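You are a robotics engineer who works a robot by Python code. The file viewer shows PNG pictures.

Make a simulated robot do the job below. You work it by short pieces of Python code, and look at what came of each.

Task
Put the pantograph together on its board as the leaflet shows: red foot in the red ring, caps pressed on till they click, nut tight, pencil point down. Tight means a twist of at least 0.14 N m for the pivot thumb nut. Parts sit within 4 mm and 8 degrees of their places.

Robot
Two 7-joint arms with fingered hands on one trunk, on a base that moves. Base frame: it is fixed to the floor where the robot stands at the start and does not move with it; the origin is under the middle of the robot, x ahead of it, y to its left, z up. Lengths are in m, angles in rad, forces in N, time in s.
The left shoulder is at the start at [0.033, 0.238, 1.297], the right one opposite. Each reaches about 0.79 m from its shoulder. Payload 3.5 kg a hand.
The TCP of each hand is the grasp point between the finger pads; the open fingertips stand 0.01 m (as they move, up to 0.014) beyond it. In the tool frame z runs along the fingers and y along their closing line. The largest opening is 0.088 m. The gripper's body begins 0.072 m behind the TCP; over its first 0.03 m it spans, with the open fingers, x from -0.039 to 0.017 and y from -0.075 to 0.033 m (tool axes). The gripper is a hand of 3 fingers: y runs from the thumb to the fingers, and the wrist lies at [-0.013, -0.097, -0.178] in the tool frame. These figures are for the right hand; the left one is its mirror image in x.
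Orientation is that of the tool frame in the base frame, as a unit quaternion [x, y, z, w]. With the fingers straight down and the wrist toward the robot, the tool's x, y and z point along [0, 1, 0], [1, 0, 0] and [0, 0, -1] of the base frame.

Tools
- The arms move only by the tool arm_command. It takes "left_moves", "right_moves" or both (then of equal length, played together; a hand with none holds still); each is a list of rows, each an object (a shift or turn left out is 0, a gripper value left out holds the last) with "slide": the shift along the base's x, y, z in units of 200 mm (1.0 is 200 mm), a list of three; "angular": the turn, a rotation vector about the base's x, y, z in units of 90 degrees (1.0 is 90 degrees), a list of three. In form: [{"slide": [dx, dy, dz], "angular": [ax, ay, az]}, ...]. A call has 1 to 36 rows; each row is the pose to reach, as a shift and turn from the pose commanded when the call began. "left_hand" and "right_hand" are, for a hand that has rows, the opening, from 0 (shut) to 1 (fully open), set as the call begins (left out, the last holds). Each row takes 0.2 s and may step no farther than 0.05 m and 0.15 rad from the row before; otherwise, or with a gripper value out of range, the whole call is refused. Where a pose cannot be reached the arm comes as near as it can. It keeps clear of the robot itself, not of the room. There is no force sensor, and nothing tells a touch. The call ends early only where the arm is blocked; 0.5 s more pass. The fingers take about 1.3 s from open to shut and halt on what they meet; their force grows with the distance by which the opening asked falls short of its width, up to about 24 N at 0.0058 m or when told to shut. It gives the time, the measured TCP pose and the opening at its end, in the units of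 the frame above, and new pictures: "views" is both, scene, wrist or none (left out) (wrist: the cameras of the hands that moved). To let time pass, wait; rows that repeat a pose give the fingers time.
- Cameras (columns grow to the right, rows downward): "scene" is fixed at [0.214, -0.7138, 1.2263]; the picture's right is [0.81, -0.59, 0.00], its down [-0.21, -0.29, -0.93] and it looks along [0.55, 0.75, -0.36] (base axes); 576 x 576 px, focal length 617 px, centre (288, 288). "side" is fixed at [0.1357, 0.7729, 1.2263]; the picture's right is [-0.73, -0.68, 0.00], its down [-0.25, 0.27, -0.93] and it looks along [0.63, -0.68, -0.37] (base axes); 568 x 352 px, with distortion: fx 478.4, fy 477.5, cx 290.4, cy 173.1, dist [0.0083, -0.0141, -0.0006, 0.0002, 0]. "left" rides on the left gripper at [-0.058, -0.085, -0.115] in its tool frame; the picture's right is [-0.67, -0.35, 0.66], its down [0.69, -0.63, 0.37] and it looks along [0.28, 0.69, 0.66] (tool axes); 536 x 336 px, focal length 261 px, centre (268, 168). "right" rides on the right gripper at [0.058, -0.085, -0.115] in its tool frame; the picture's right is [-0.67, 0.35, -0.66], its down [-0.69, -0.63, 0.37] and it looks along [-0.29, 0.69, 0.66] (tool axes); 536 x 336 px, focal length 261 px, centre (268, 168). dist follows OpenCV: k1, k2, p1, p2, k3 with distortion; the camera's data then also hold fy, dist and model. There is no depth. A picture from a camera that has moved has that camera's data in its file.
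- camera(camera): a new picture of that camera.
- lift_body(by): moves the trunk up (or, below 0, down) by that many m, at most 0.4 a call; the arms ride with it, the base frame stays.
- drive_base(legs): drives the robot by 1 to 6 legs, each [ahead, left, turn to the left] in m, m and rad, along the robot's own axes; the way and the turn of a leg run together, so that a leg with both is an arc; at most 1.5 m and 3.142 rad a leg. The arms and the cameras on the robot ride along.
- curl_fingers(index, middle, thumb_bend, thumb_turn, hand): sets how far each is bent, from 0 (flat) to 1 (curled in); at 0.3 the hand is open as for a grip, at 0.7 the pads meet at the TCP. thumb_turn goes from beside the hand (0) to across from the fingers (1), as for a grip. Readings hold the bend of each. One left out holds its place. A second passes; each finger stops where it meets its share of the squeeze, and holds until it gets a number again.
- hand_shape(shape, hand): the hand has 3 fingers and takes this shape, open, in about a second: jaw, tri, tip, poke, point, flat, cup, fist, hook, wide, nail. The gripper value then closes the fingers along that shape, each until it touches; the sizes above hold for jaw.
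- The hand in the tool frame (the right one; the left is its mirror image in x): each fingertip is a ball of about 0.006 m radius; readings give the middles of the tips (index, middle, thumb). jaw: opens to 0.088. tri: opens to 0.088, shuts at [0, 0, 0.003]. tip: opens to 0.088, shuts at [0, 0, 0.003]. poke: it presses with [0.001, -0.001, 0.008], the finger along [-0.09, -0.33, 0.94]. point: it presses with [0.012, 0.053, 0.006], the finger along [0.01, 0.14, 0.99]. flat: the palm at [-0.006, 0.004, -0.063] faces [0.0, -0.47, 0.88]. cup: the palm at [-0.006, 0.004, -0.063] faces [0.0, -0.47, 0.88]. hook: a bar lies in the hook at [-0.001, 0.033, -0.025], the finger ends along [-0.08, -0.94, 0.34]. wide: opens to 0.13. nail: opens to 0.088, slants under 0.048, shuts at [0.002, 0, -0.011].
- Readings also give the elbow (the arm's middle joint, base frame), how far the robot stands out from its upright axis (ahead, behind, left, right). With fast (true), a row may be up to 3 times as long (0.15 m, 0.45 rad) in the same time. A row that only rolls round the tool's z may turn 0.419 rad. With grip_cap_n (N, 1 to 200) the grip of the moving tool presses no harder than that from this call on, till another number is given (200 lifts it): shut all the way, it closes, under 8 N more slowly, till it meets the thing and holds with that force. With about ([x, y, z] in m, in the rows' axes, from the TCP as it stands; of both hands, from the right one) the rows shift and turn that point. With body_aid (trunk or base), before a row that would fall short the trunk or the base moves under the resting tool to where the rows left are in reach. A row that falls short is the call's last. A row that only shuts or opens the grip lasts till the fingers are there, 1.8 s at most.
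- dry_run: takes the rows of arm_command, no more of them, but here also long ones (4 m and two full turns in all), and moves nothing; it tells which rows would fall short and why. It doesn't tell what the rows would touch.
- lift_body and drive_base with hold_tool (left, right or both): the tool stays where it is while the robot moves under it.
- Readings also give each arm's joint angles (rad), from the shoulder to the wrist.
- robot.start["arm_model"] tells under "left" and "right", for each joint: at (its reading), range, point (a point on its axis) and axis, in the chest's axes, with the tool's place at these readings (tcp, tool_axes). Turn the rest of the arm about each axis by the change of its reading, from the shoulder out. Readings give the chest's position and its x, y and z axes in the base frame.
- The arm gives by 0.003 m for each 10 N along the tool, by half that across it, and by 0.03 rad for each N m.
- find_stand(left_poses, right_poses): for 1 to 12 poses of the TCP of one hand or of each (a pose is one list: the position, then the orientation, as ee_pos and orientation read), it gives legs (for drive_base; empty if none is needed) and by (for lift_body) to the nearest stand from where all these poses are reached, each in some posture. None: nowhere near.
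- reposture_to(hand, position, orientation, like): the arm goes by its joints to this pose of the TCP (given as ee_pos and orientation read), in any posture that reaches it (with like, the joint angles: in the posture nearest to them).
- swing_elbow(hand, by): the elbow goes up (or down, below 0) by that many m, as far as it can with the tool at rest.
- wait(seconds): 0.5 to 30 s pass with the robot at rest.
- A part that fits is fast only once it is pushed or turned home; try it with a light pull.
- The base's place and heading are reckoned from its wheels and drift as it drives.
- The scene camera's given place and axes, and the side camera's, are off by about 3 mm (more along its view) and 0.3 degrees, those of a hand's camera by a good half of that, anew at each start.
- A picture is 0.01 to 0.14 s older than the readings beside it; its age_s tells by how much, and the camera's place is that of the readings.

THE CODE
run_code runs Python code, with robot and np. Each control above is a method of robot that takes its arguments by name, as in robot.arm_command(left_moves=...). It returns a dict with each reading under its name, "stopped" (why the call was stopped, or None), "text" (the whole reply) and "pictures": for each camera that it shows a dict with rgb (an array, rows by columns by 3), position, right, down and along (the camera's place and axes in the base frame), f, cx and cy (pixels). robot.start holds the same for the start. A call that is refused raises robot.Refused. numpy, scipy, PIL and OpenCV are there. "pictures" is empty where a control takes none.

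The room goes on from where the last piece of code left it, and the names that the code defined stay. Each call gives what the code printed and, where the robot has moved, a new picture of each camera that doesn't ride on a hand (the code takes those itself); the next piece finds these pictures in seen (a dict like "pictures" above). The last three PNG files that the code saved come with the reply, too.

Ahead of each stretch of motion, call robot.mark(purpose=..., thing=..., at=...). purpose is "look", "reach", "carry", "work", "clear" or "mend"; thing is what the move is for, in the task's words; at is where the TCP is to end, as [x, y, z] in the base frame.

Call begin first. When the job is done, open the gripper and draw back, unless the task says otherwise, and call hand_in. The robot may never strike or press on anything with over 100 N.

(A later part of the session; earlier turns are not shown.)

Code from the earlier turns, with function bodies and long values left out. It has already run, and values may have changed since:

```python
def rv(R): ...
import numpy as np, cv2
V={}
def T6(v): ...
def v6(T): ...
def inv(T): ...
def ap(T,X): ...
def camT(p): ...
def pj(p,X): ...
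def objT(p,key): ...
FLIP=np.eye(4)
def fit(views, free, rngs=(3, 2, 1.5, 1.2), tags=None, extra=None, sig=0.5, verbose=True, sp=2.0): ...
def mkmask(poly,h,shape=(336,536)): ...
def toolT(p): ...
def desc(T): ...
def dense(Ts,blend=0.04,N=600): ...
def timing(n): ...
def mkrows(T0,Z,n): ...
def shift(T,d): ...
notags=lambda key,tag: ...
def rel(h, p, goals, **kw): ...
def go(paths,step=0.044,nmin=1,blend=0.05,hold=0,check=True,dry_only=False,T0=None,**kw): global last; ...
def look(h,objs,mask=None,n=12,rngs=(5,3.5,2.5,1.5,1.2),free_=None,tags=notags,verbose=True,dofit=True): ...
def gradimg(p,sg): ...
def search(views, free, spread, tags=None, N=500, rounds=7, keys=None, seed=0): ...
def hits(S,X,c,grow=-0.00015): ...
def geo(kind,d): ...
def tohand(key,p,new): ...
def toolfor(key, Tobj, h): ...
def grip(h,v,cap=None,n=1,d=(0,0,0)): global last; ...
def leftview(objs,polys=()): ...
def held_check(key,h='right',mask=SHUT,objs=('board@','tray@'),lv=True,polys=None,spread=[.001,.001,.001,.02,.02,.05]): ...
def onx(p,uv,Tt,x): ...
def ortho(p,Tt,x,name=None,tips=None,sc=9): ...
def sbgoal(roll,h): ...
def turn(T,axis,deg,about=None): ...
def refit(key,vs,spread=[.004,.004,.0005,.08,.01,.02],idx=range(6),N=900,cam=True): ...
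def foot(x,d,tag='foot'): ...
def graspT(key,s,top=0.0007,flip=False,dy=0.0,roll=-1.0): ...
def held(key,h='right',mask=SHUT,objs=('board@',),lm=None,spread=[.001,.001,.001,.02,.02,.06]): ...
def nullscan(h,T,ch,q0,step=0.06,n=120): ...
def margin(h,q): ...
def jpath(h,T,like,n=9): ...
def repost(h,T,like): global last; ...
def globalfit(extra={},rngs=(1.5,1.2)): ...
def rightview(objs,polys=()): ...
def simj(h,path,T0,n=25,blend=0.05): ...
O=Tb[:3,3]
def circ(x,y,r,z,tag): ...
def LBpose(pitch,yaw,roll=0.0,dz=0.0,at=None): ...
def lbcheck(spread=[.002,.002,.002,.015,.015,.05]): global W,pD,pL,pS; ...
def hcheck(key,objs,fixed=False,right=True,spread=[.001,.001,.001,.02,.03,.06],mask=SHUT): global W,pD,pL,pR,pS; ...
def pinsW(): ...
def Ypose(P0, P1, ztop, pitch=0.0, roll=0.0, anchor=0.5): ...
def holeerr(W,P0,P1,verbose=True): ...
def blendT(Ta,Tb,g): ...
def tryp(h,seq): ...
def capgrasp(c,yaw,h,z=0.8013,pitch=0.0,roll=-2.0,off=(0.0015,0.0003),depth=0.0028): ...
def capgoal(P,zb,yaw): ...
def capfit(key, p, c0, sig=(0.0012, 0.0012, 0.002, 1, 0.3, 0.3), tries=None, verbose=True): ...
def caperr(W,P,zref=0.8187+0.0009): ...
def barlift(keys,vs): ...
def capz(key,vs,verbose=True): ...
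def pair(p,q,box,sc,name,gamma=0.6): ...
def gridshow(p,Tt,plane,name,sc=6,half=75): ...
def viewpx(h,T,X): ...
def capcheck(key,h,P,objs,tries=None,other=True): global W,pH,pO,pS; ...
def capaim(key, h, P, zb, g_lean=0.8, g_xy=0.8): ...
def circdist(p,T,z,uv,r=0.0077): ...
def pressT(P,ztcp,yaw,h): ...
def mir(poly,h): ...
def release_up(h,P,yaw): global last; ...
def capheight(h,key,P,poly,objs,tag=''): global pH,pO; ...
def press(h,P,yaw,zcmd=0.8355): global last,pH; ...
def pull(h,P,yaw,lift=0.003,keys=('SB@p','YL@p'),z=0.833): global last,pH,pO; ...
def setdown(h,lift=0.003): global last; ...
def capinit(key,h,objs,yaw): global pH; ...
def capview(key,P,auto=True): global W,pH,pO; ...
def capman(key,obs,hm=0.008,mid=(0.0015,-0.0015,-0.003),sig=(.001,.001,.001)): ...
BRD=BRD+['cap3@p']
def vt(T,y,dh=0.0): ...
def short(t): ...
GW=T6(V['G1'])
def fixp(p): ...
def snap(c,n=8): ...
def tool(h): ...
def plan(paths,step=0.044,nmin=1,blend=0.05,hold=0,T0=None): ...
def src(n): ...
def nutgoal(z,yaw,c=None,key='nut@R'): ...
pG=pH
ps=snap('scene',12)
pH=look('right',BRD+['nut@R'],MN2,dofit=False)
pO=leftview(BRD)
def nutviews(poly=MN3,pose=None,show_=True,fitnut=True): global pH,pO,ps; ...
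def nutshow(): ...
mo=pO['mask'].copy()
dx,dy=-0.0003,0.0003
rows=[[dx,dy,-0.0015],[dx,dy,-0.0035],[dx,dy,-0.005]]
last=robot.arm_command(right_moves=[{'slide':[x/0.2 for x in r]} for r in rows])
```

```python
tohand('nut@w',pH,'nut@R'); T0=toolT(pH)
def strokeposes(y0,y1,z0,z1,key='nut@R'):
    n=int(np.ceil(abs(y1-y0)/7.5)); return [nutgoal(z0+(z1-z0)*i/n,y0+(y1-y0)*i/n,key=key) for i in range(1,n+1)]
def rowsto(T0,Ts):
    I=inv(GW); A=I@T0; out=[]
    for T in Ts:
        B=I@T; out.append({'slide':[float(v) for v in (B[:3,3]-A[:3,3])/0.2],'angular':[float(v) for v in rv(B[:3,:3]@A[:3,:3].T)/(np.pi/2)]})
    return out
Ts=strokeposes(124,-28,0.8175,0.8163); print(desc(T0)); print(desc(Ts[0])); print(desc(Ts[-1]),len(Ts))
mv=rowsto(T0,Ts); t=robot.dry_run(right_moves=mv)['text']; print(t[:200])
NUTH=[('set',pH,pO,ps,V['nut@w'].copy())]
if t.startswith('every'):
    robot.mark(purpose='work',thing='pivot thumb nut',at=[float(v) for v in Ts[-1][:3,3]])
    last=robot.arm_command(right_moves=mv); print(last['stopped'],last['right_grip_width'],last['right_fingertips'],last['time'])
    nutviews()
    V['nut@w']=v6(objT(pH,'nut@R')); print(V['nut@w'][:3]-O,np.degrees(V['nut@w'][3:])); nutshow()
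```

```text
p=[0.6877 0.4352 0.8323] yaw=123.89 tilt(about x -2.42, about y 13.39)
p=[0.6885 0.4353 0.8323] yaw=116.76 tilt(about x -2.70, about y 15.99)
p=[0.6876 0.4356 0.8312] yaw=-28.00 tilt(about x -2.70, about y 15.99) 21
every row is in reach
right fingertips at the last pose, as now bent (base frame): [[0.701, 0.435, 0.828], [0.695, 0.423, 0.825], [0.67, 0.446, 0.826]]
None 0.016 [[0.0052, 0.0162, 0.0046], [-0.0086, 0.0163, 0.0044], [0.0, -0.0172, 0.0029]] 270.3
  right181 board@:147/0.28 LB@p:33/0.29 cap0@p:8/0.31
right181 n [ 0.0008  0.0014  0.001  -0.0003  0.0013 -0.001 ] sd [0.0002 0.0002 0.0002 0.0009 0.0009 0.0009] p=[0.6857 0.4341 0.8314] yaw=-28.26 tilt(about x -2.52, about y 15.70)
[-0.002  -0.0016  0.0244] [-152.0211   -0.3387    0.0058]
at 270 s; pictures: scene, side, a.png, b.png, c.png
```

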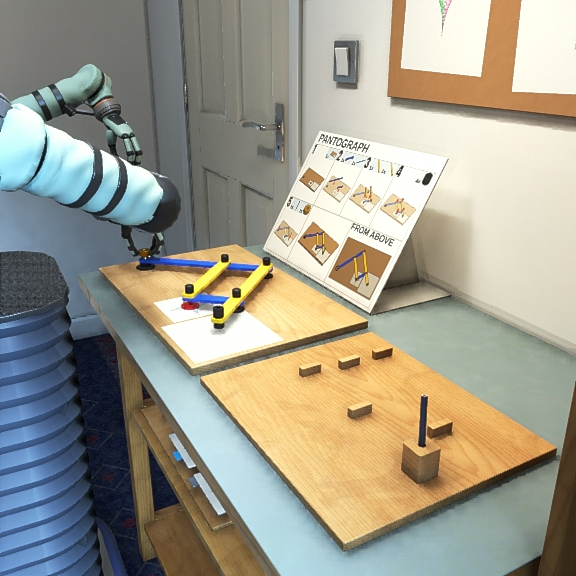

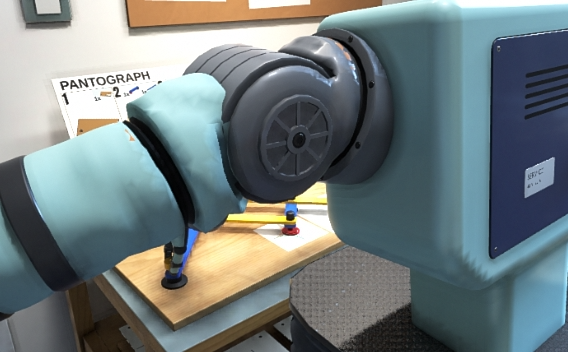

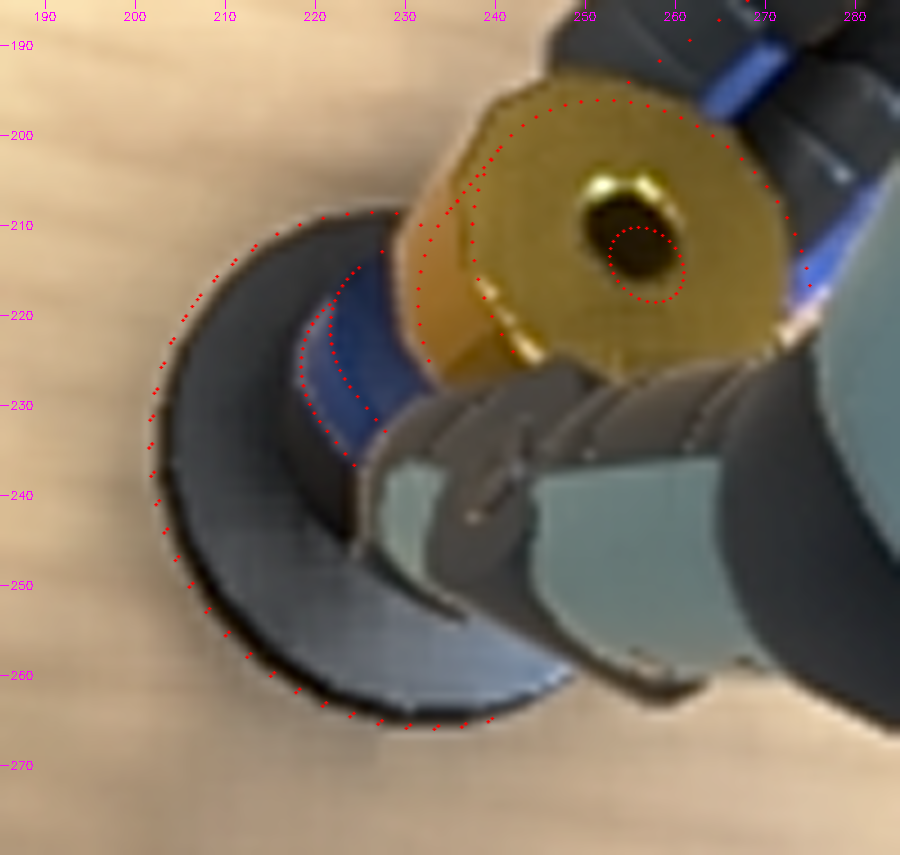

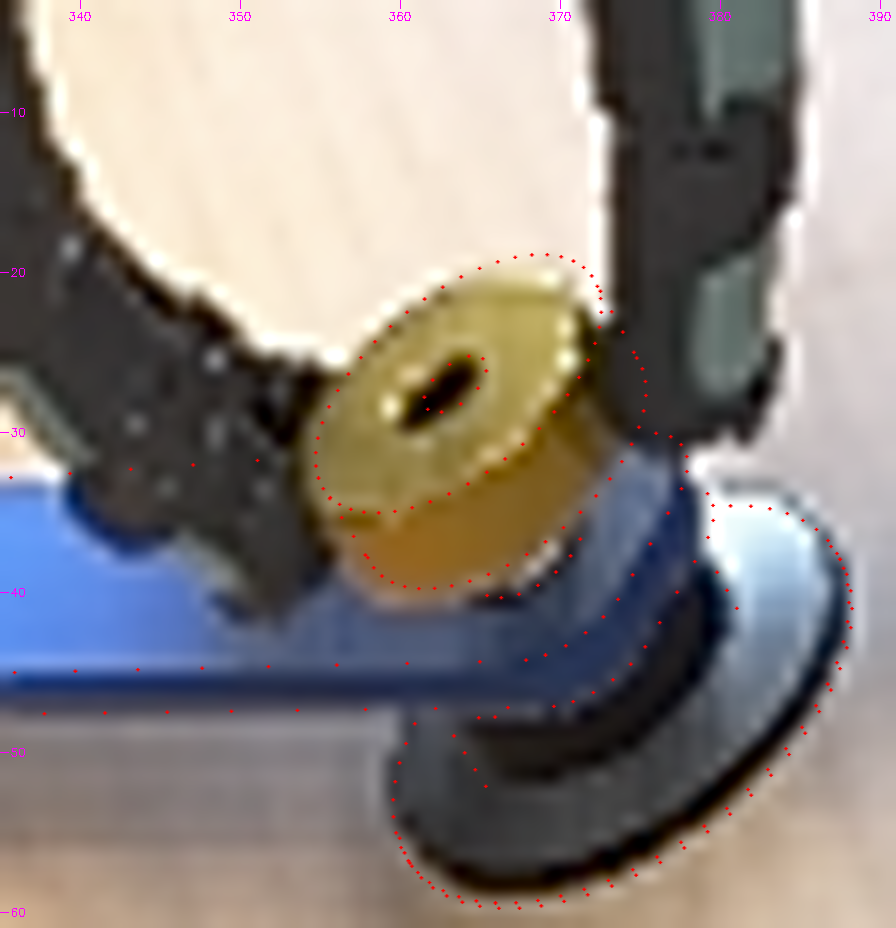

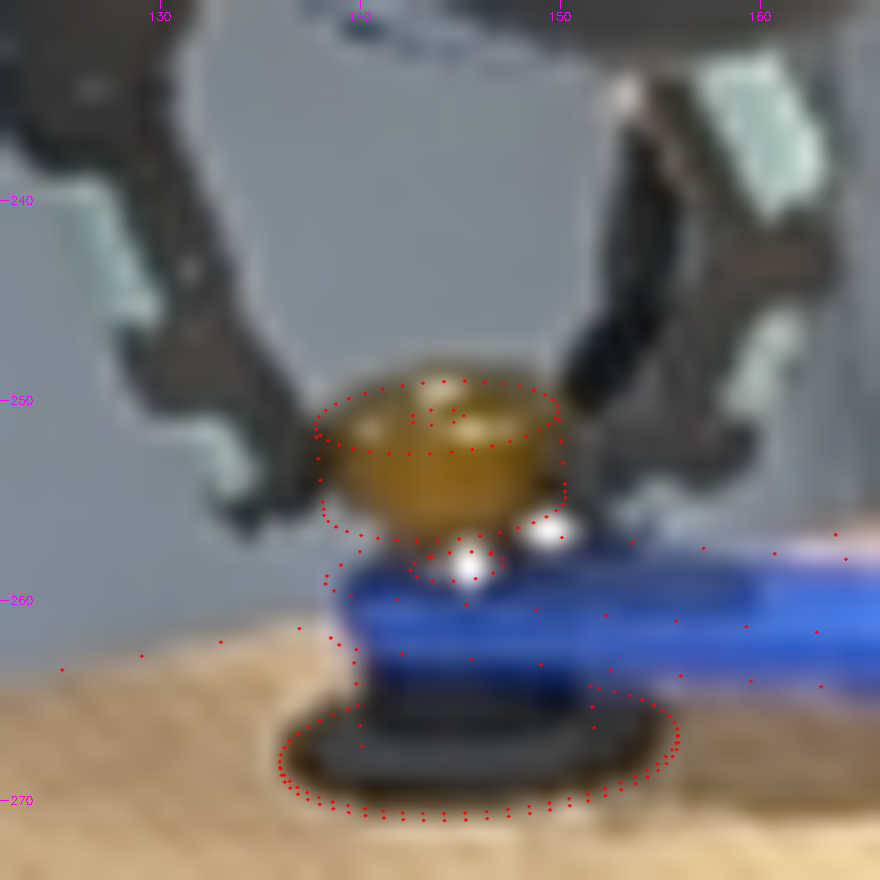

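```python
V['nut@w']=np.array([O[0],O[1],0.817,0,0,0])
pH['mask']=mkmask([(223,238),(234,226),(248,222),(256,225),(272,222),(275,218),(277,212),(290,195),(272,150),(335,110),(400,110),(536,150),(536,336),(430,336),(360,240),(305,285),(255,275),(222,250)],'right')
pO['mask']=mo|mkmask([(372,0),(395,0),(395,31),(374,31),(372,22)],'right')
W=refit('nut@w',[pH,pO,ps],spread=[.0006,.0006,.001,.0,.03,.03],idx=[0,1,2,4,5],cam=False)
print(V['nut@w'][:3]-O); NUTH.append(('s1',pH,pO,ps,V['nut@w'].copy()))
pair(NUTH[0][1],pH,(222,185,285,240),9,'a.png',0.8)
pair(NUTH[0][3],ps,(125,238,165,272),14,'b.png',0.7)
pair(NUTH[0][3],ps,(170,275,260,340),6,'c.png',0.7)
```

```text
right181 nut@w:79/0.45
  left182 nut@w:62/0.33
  scene nut@w:44/0.32
nut@w score 0.44 [0.6877 0.4359 0.8174] [-0.     -1.0922  0.721 ] sd [0.0002 0.0001 0.0001 0.     0.0145 0.0102]
[-0.0004  0.0003  0.0253]
at 270 s; pictures: a.png, b.png, c.png
```

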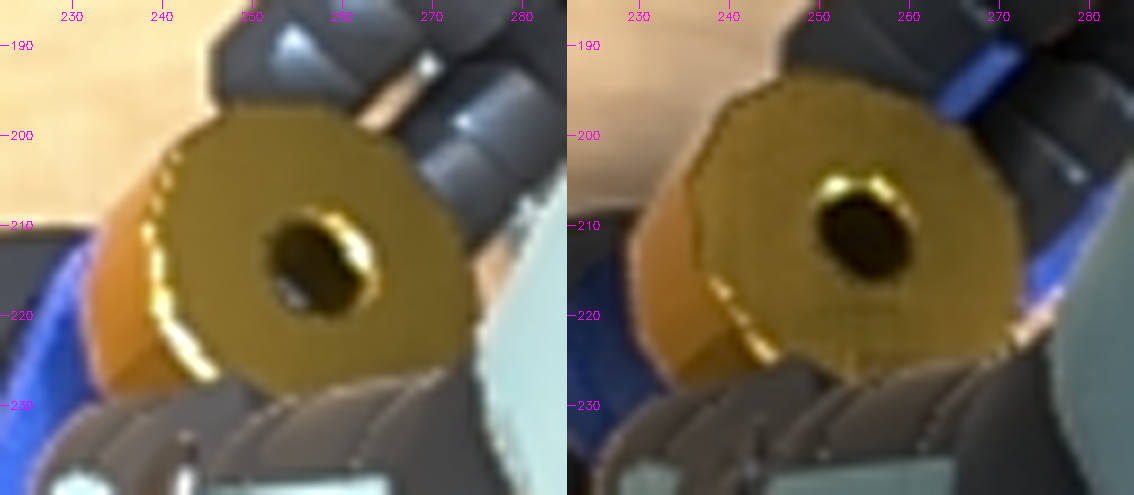

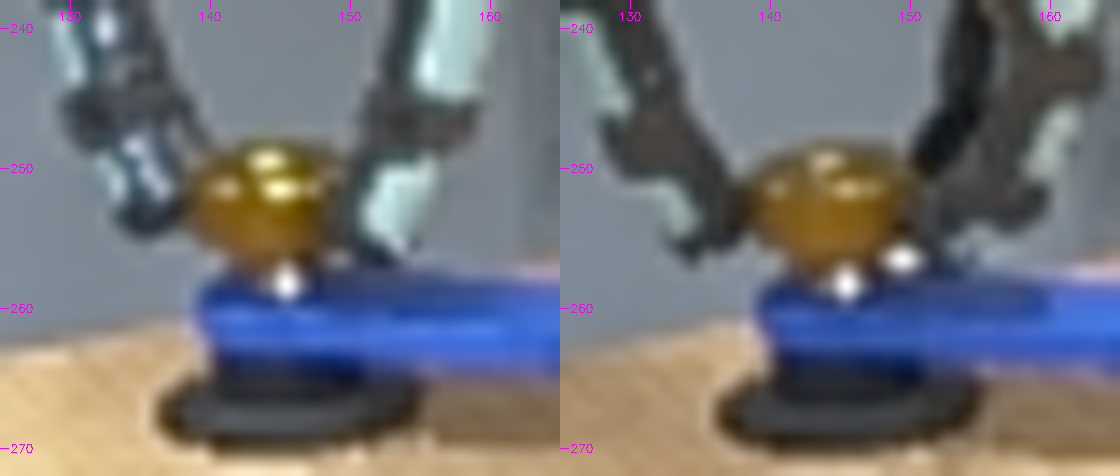

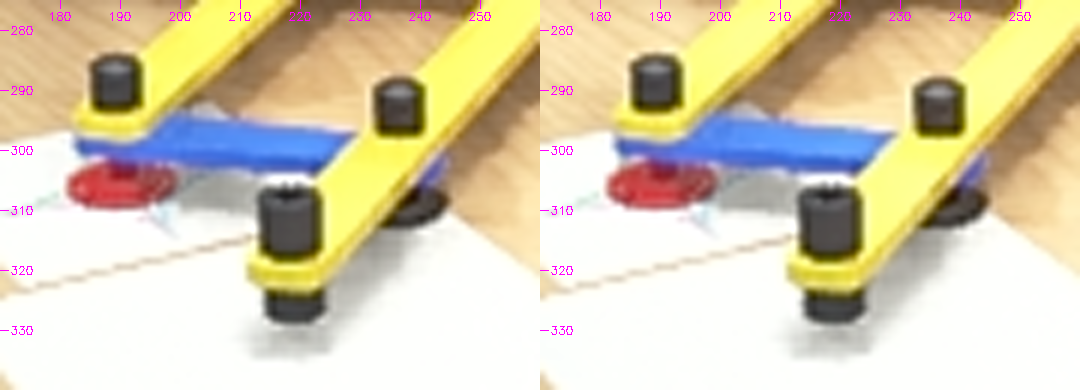

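```python
def ringpose(yaw,z,pitch=0.0,c=None): return capgrasp(O if c is None else c,yaw,'right',z=z,pitch=pitch,off=(0.0017,0.0003))
T0=toolT(pH); print(desc(T0), desc(ringpose(-28,0.831,15.7)), desc(ringpose(-28,0.831,-15.7)))
```

```text
p=[0.6857 0.4341 0.8314] yaw=-28.26 tilt(about x -2.52, about y 15.70) p=[0.6881 0.4365 0.8313] yaw=-28.00 tilt(about x -2.00, about y 15.70) p=[0.6889 0.4379 0.8304] yaw=-28.00 tilt(about x -2.00, about y -15.70)
at 270 s; pictures: none, as the robot has not moved
```

```python
def windback(y0,y1,z,pitch0=0.0,op=0.42):
    global last
    T0=toolT(pH); n=int(np.ceil(abs(y1-y0)/7.8))
    Ts=[ringpose(y0,z,pitch0*0.85)]+[ringpose(y0+(y1-y0)*i/n,z,pitch0*0.85*max(0,1-i/9)) for i in range(1,n+1)]
    # keep every step under the limit
    out=[]; P=T0
    for T in Ts:
        a=np.linalg.norm(rv(T[:3,:3]@P[:3,:3].T)); k=int(np.ceil(a/0.147)) or 1
        out+=[blendT(P,T,(j+1)/k) for j in range(k)]; P=T
    mv=[{'slide':[0,0,0]}]+rowsto(T0,out); t=robot.dry_run(right_moves=mv)['text']; print(len(mv),t[:150])
    if not t.startswith('every'): return False
    robot.mark(purpose='work',thing='pivot thumb nut',at=[float(v) for v in Ts[-1][:3,3]])
    last=robot.arm_command(right_moves=mv,right_hand=op,grip_cap_n=24); print(last['stopped'],last['right_grip_width'],last['right_fingertips'],last['time']); return True
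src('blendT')
MO4=[(221,246),(234,236),(268,235),(274,222),(277,208),(266,203),(252,192),(250,180),(270,150),(335,110),(400,110),(536,150),(536,336),(430,336),(360,240),(305,285),(255,283),(218,262)]
def nutmeasure(tag,poly=MO4):
    global pH,pO,ps
    pH=look('right',BRD+['nut@w'],poly,tags=lambda k,t:t!='stud' and k!='nut@w',rngs=(4,3,2,1.2))
    pO=leftview(BRD+['nut@w']); fit([pO],{'n_'+pO['id']:None},rngs=(3,2,1.2),tags=lambda k,t:t!='stud' and k in('board@','LB@p'),verbose=False)
    ps=snap('scene',16); ps['cam']='scene'; ps['objs']=BRD+['nut@w']; ps['mask']=np.zeros((576,576),bool)
    V['nut@w'][3:]=0
    refit('nut@w',[pH,pO,ps],spread=[.0004,.0004,.0008,.0,.02,.02],idx=[0,1,2],cam=False)
    print('nut-O',np.round((V['nut@w'][:3]-O)*1000,2),'nut in tool',np.round(ap(inv(toolT(pH)),V['nut@w'][:3]+[0,0,0.0094])*1000,1)); NUTH.append((tag,pH,pO,ps,V['nut@w'].copy())); nutshow()
if windback(-28,146,0.8305,15.7): nutmeasure('b1')
```

```text
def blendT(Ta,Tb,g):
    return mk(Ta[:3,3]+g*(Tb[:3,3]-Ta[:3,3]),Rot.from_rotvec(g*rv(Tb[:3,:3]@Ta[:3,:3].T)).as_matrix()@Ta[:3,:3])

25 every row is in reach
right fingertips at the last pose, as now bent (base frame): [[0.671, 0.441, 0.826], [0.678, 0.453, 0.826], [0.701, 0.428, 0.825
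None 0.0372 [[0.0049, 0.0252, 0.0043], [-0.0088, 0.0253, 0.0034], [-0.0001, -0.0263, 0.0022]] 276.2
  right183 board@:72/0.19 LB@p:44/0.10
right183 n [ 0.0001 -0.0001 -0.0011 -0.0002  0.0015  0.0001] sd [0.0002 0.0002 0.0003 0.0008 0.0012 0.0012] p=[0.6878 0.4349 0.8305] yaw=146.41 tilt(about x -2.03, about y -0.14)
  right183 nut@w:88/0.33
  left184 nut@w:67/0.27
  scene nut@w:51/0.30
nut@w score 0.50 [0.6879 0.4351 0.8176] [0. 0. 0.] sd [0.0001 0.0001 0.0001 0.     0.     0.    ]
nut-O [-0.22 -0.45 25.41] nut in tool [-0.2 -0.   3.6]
at 276 s; pictures: scene, side, a.png, b.png, c.png
```

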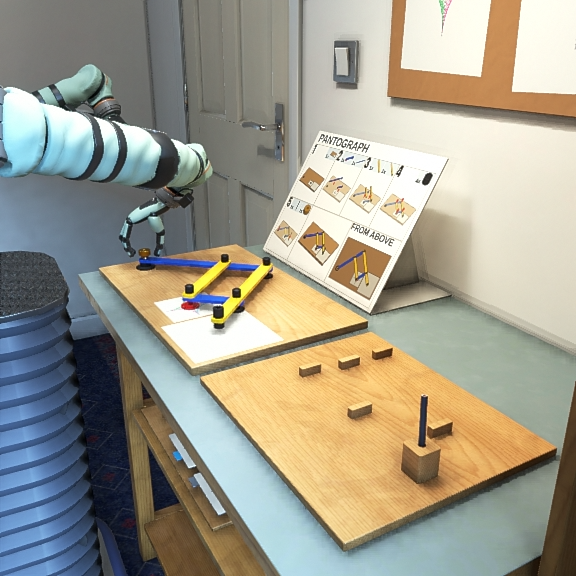

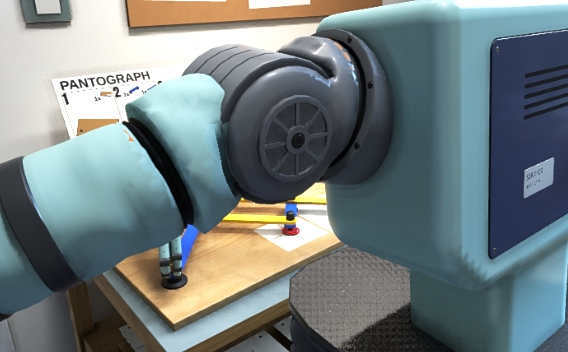

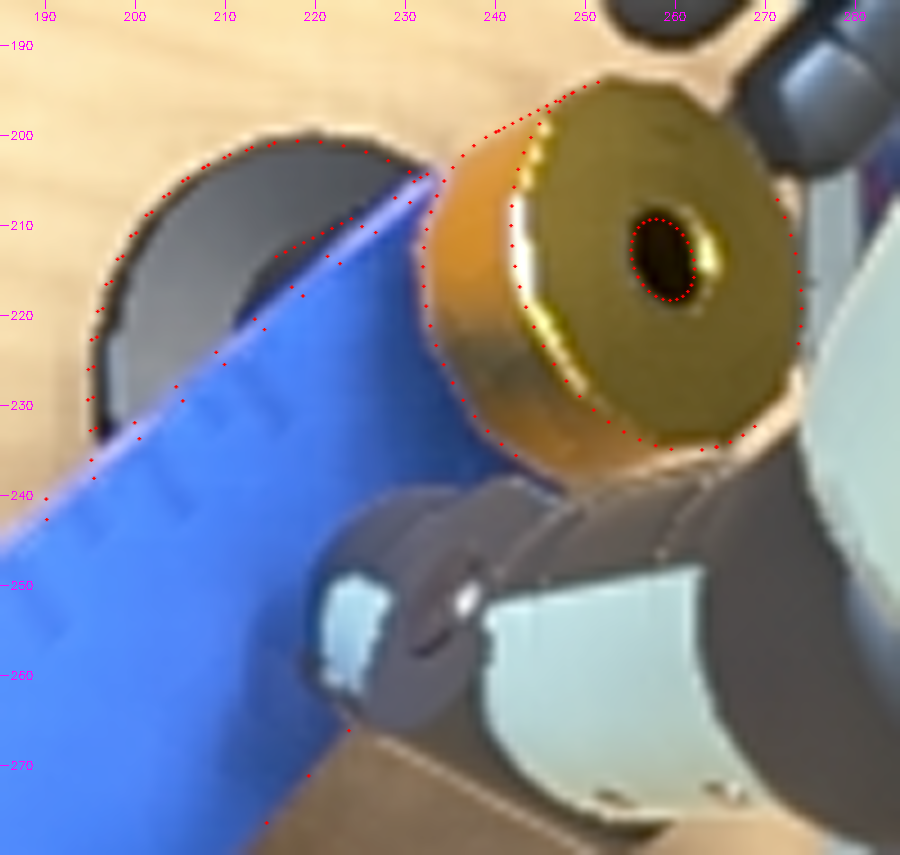

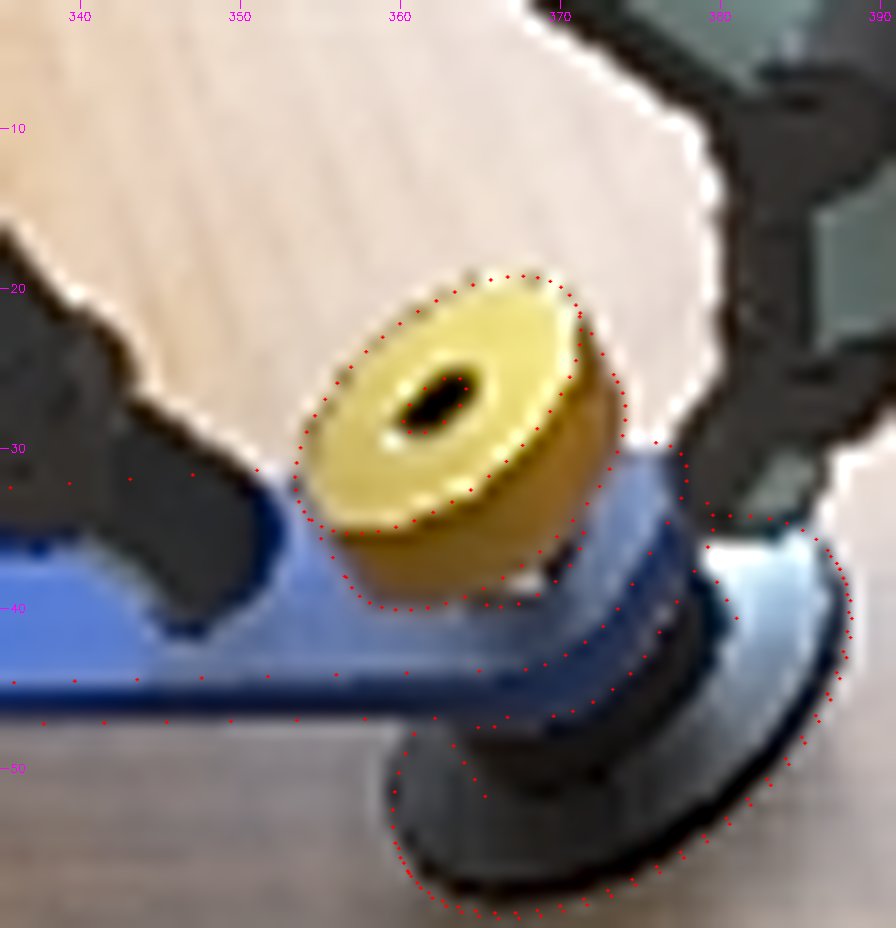

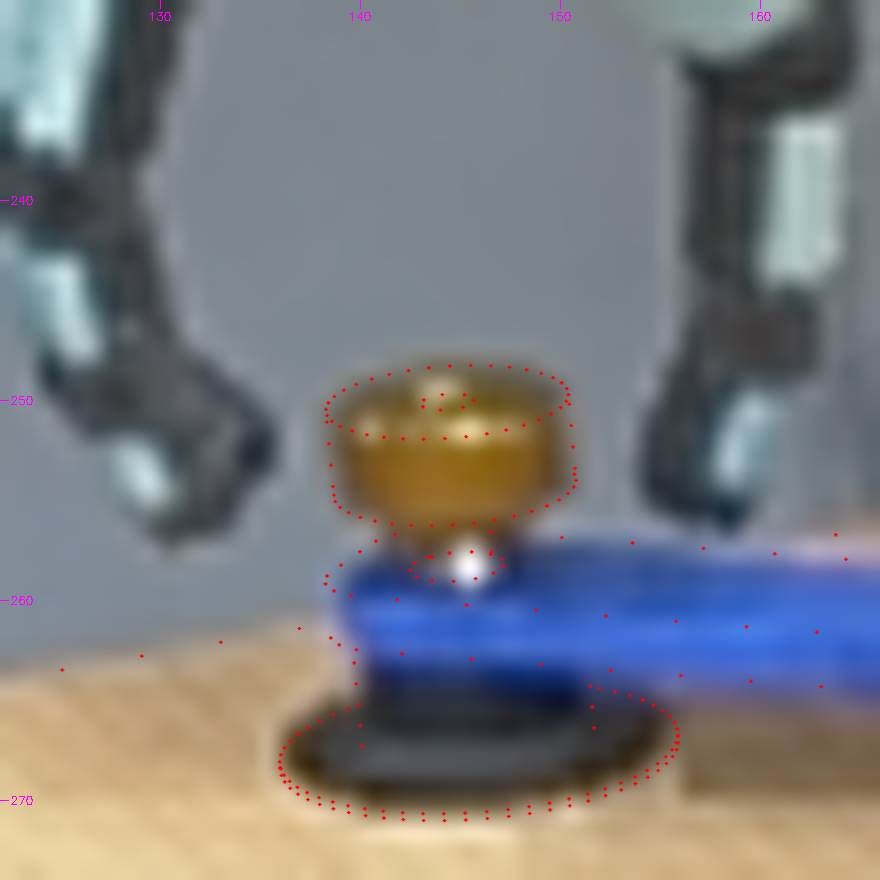

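```python
from scipy.ndimage import map_coordinates, gaussian_filter
def facet(p,v,name=None,hz=0.0130):
    T=T6(np.r_[v[:3],0,v[4:]]); im=p['rgb'].astype(float); c=camT(p)[:3,3]-v[:3]; a0=np.arctan2(c[1],c[0])
    th=a0+np.pi+np.radians(np.arange(-100,101,2.0)); rr=np.arange(0.0098,0.0146,0.00005)
    S=np.zeros((len(th),len(rr),3)); ok=np.ones(len(th),bool)
    for i,t in enumerate(th):
        P=np.array([pj(p,ap(T,[r*np.cos(t),r*np.sin(t),hz])) for r in rr[[0,-1]]]); uv=P[0]+(P[1]-P[0])*np.linspace(0,1,len(rr))[:,None]
        for ch in range(3): S[i,:,ch]=map_coordinates(im[...,ch],[uv[:,1]-OFFS,uv[:,0]-OFFS],order=3,mode='nearest')
    g=np.linalg.norm(np.diff(S,axis=1),axis=2); rm=(rr[1:]+rr[:-1])/2; re=[];w=[]
    for i in range(len(th)):
        j=np.argmax(g[i]*np.exp(-((rm-0.0122)/0.0015)**2)); lo,hi=max(0,j-9),min(len(rm),j+10); ww=g[i,lo:hi]**3
        re.append((rm[lo:hi]*ww).sum()/ww.sum()); w.append(min(g[i,j],3.0))
    re=np.array(re); w=np.array(w); best=[]
    x=(th-th.mean())/1.75
    for ph in np.radians(np.arange(0,30,0.5)):
        d=(th-ph+np.pi/12*0)%(np.pi/6)-np.pi/12; pol=0.0124*np.cos(np.pi/12)/np.cos(d); pol=pol-pol.mean()
        A=np.array([x**k for k in range(7)]).T; y=re-0.8*pol; W_=w.copy()
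        for it in range(4):
            co=np.linalg.lstsq(A*W_[:,None],y*W_,rcond=None)[0]; r_=y-A@co; W_=w/np.sqrt(1+(r_/0.00012)**2)
        best.append(np.sum(w**2*np.log1p((r_/0.00012)**2))/np.sum(w**2))
    best=np.array(best); ph=np.argmin(best)*0.5
    if name:
        im2=cv2.resize(np.clip(S.transpose(1,0,2),0,255).astype(np.uint8),None,fx=9,fy=3,interpolation=cv2.INTER_LINEAR)
        for i,t in enumerate(th):
            cv2.circle(im2,(i*9+4,int((re[i]-rr[0])/0.00005*3)),1,(255,0,0),-1)
            if abs(((np.degrees(t)-ph+15)%30)-15)<=1: cv2.line(im2,(i*9+4,0),(i*9+4,30),(0,255,0),1)
        return ph,best.min(),best.max(),im2
    return ph,best.min(),best.max()
OFFS=0.0
ims=[]
for tag,p,_,_,v in [('tray',pG,0,0,V['nut@t'])]+NUTH:
    r=facet(p,v,'x'); ims.append(r[3]); y=np.degrees(v6(toolT(p)@FLIP.T)[3]); print(tag,'world phase',r[0],'hand phase',round((r[0]-y)%30,1),np.round(r[1:3],2))
from PIL import Image
Image.fromarray(np.vstack(ims)).save('a.png')
```

```text
tray world phase 3.5 hand phase 23.4 [1.42 1.58]
set world phase 28.0 hand phase 24.1 [1.33 1.76]
s1 world phase 26.5 hand phase 24.8 [1.14 1.39]
b1 world phase 20.0 hand phase 23.6 [0.86 1.33]
at 276 s; pictures: a.png
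```

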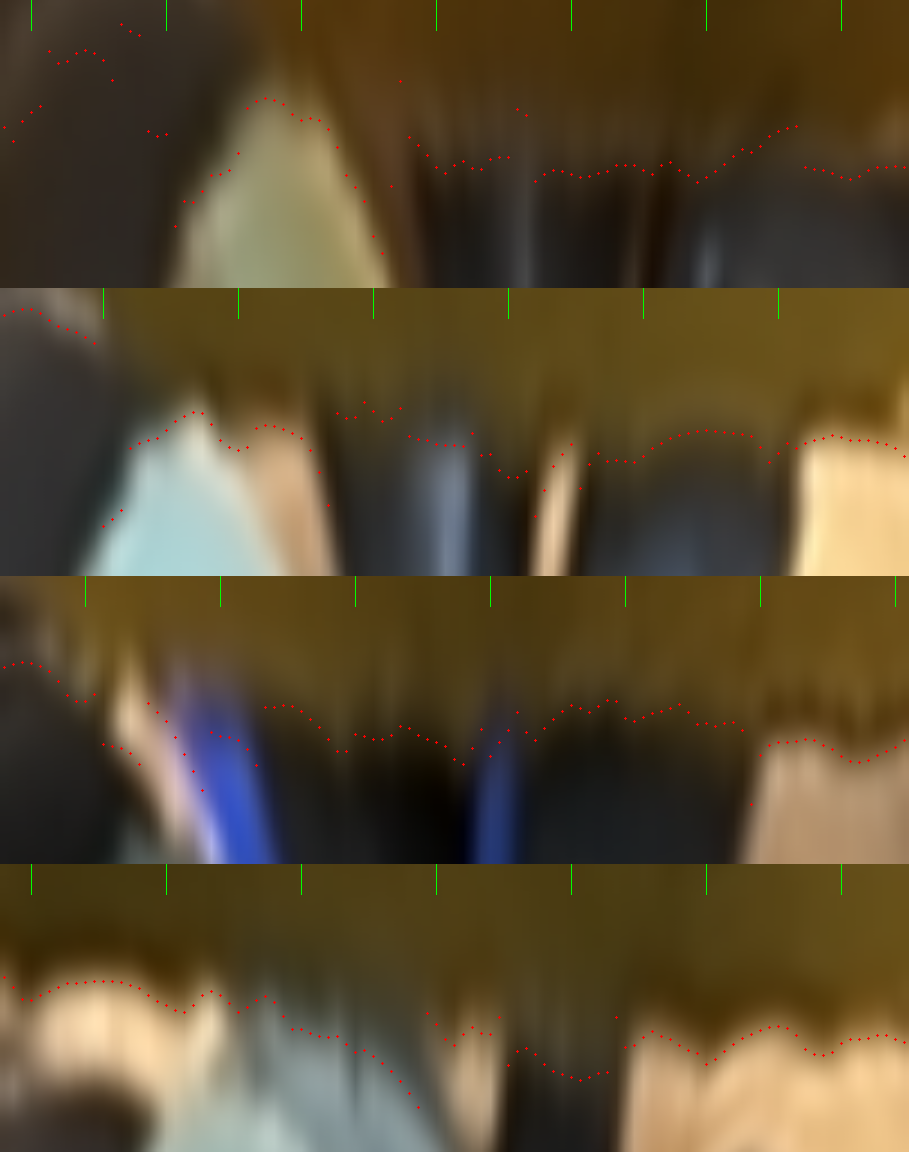

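```python
ON=np.array([O[0]-0.0002,O[1]-0.0002])
MG=[(225,236),(235,223),(252,223),(258,225),(273,224),(277,218),(278,213),(290,195),(272,150),(335,110),(400,110),(536,150),(536,336),(430,336),(360,240),(305,285),(255,275),(224,250)]
def closeon(yaw,z,op,cap):
    global last
    T0=toolT(pH); d=(ringpose(yaw,z,c=ON)[:3,3]-T0[:3,3])*0.8
    last=robot.arm_command(right_moves=[{'slide':[float(x)/0.2 for x in d]}]*3,right_hand=op,grip_cap_n=cap); print('closed',last['right_grip_width'],last['right_fingertips'],last['time'])
    return shift(T0,d)
def stroke(T0,y0,y1,dz,ff=(0.001,0.001)):
    global last
    n=int(np.ceil(abs(y1-y0)/8.0)); Ts=[]
    for i in range(1,n+1):
        s=i/n; T=turn(T0,[0,0,1],(y1-y0)*s,[ON[0],ON[1],0.82]); Ts.append(shift(T,[ff[0]*s*abs(y1-y0)/176,ff[1]*s*abs(y1-y0)/176,dz*min(1,s*1.5)]))
    mv=rowsto(T0,Ts); t=robot.dry_run(right_moves=mv)['text']; print(len(mv),t[:60].replace('\n',' '))
    if not t.startswith('every'): print(t); return False
    last=robot.arm_command(right_moves=mv); print(last['stopped'],last['right_grip_width'],last['right_fingertips'],last['time']); return True
robot.mark(purpose='work',thing='pivot thumb nut',at=[float(v) for v in ringpose(-30,0.83)[:3,3]])
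Tc=closeon(146.4,0.8305,0.19,14)
pB4=snap('right',12)
if stroke(Tc,146.4,-30,-0.001):
    nutmeasure('s2',MG); pair(pB4,pH,(225,185,290,240),9,'c.png',0.8)
```

```text
closed 0.0224 [[0.0049, 0.0152, 0.0029], [-0.0089, 0.0148, 0.0036], [0.0001, -0.0157, 0.0023]] 277.2
23 every row is in reach right fingertips at the last pose, as 
None 0.019 [[0.0051, 0.0136, 0.0031], [-0.0109, 0.0142, 0.0017], [0.0, -0.0148, 0.0021]] 282.6
  right185 board@:159/0.31 LB@p:33/0.50
right185 n [-0.0003  0.0006  0.0008  0.0008  0.0023 -0.0022] sd [0.0002 0.0002 0.0002 0.0008 0.001  0.0009] p=[0.6884 0.4379 0.8288] yaw=-30.18 tilt(about x -1.92, about y 0.15)
  right185 nut@w:73/0.44
  left186 nut@w:61/0.29
  scene nut@w:44/0.26
nut@w score 0.47 [0.6878 0.4356 0.8169] [0. 0. 0.] sd [0.0001 0.0002 0.0002 0.     0.     0.    ]
nut-O [-0.25  0.04 24.75] nut in tool [-2.3  0.6  2.5]
at 283 s; pictures: scene, side, a.png, b.png, c.png
```

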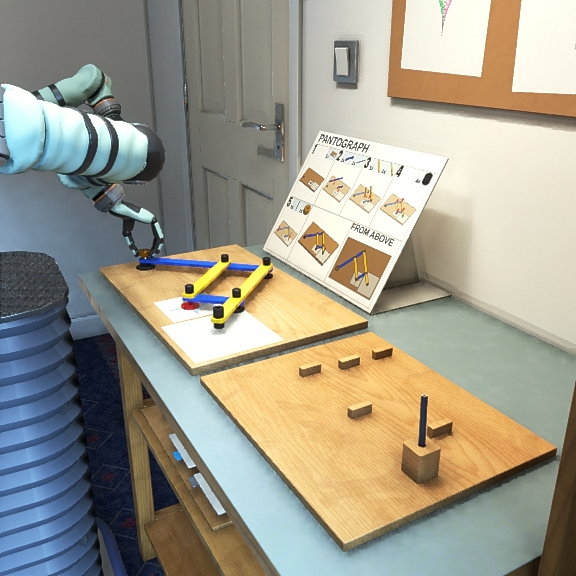

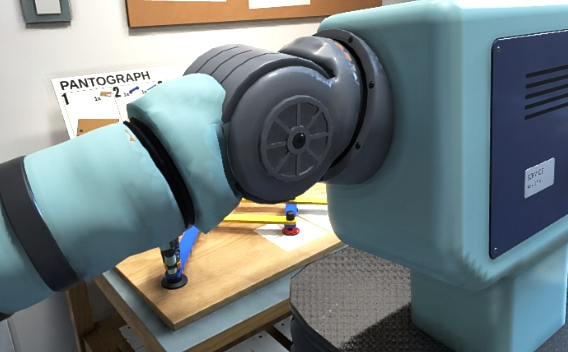

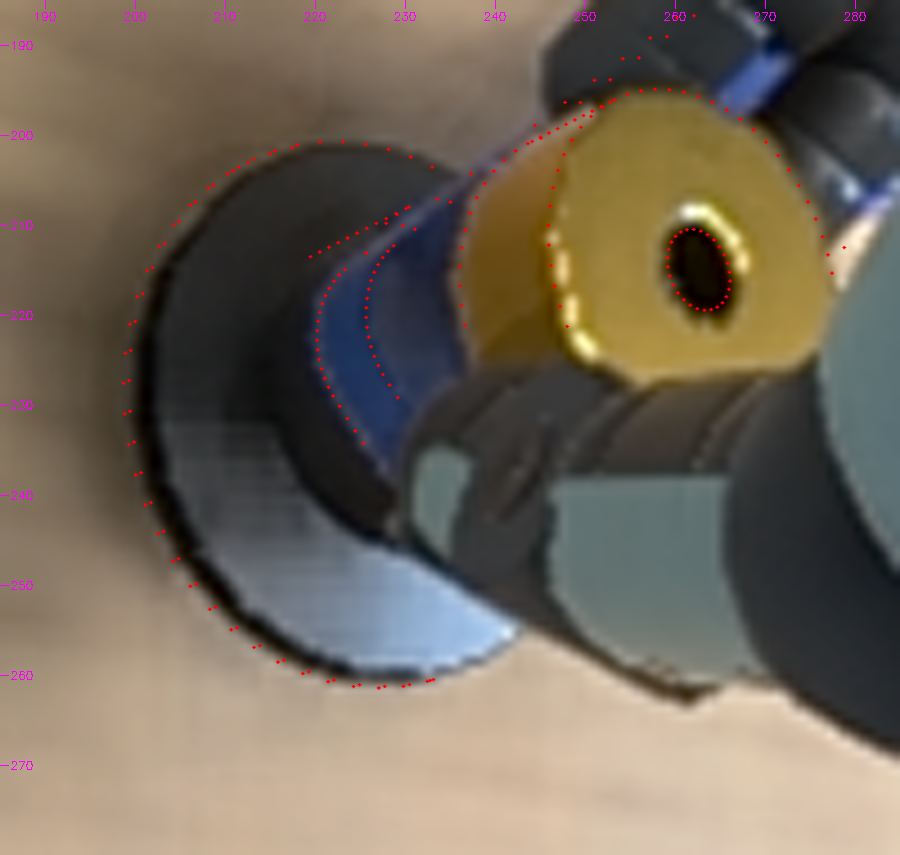

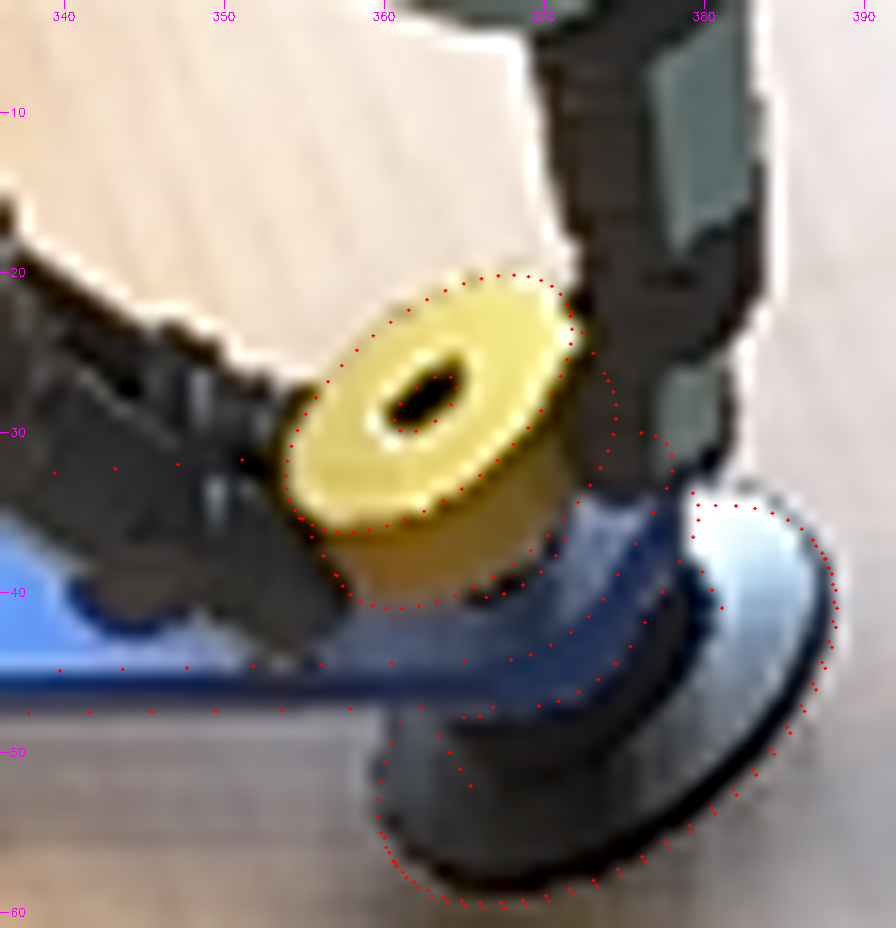

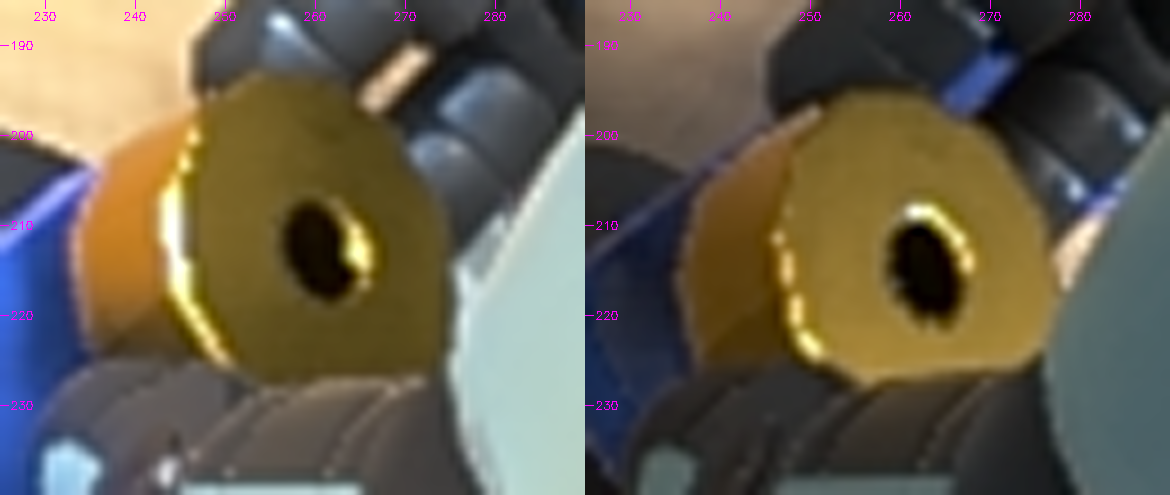

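```python
if windback(-30,147,0.8298): nutmeasure('b2')
```

```text
25 every row is in reach
right fingertips at the last pose, as now bent (base frame): [[0.673, 0.439, 0.826], [0.68, 0.452, 0.827], [0.7, 0.429, 0.826]]
None 0.035 [[0.0049, 0.0244, 0.0039], [-0.0098, 0.0249, 0.0042], [-0.0005, -0.0249, 0.0021]] 289.0
  right187 board@:68/0.19 LB@p:43/0.14
right187 n [-0.001   0.0006 -0.0011 -0.0006  0.0013 -0.0005] sd [0.0002 0.0002 0.0003 0.0008 0.0012 0.0012] p=[0.6886 0.4346 0.8309] yaw=147.08 tilt(about x -2.17, about y -0.31)
  right187 nut@w:95/0.26
  left188 nut@w:68/0.28
  scene nut@w:49/0.26
nut@w score 0.50 [0.6878 0.4352 0.8171] [0. 0. 0.] sd [0.0001 0.0001 0.0001 0.     0.     0.    ]
nut-O [-0.26 -0.41 24.97] nut in tool [-0.   0.9  4.5]
at 289 s; pictures: scene, side, a.png, b.png, c.png
```

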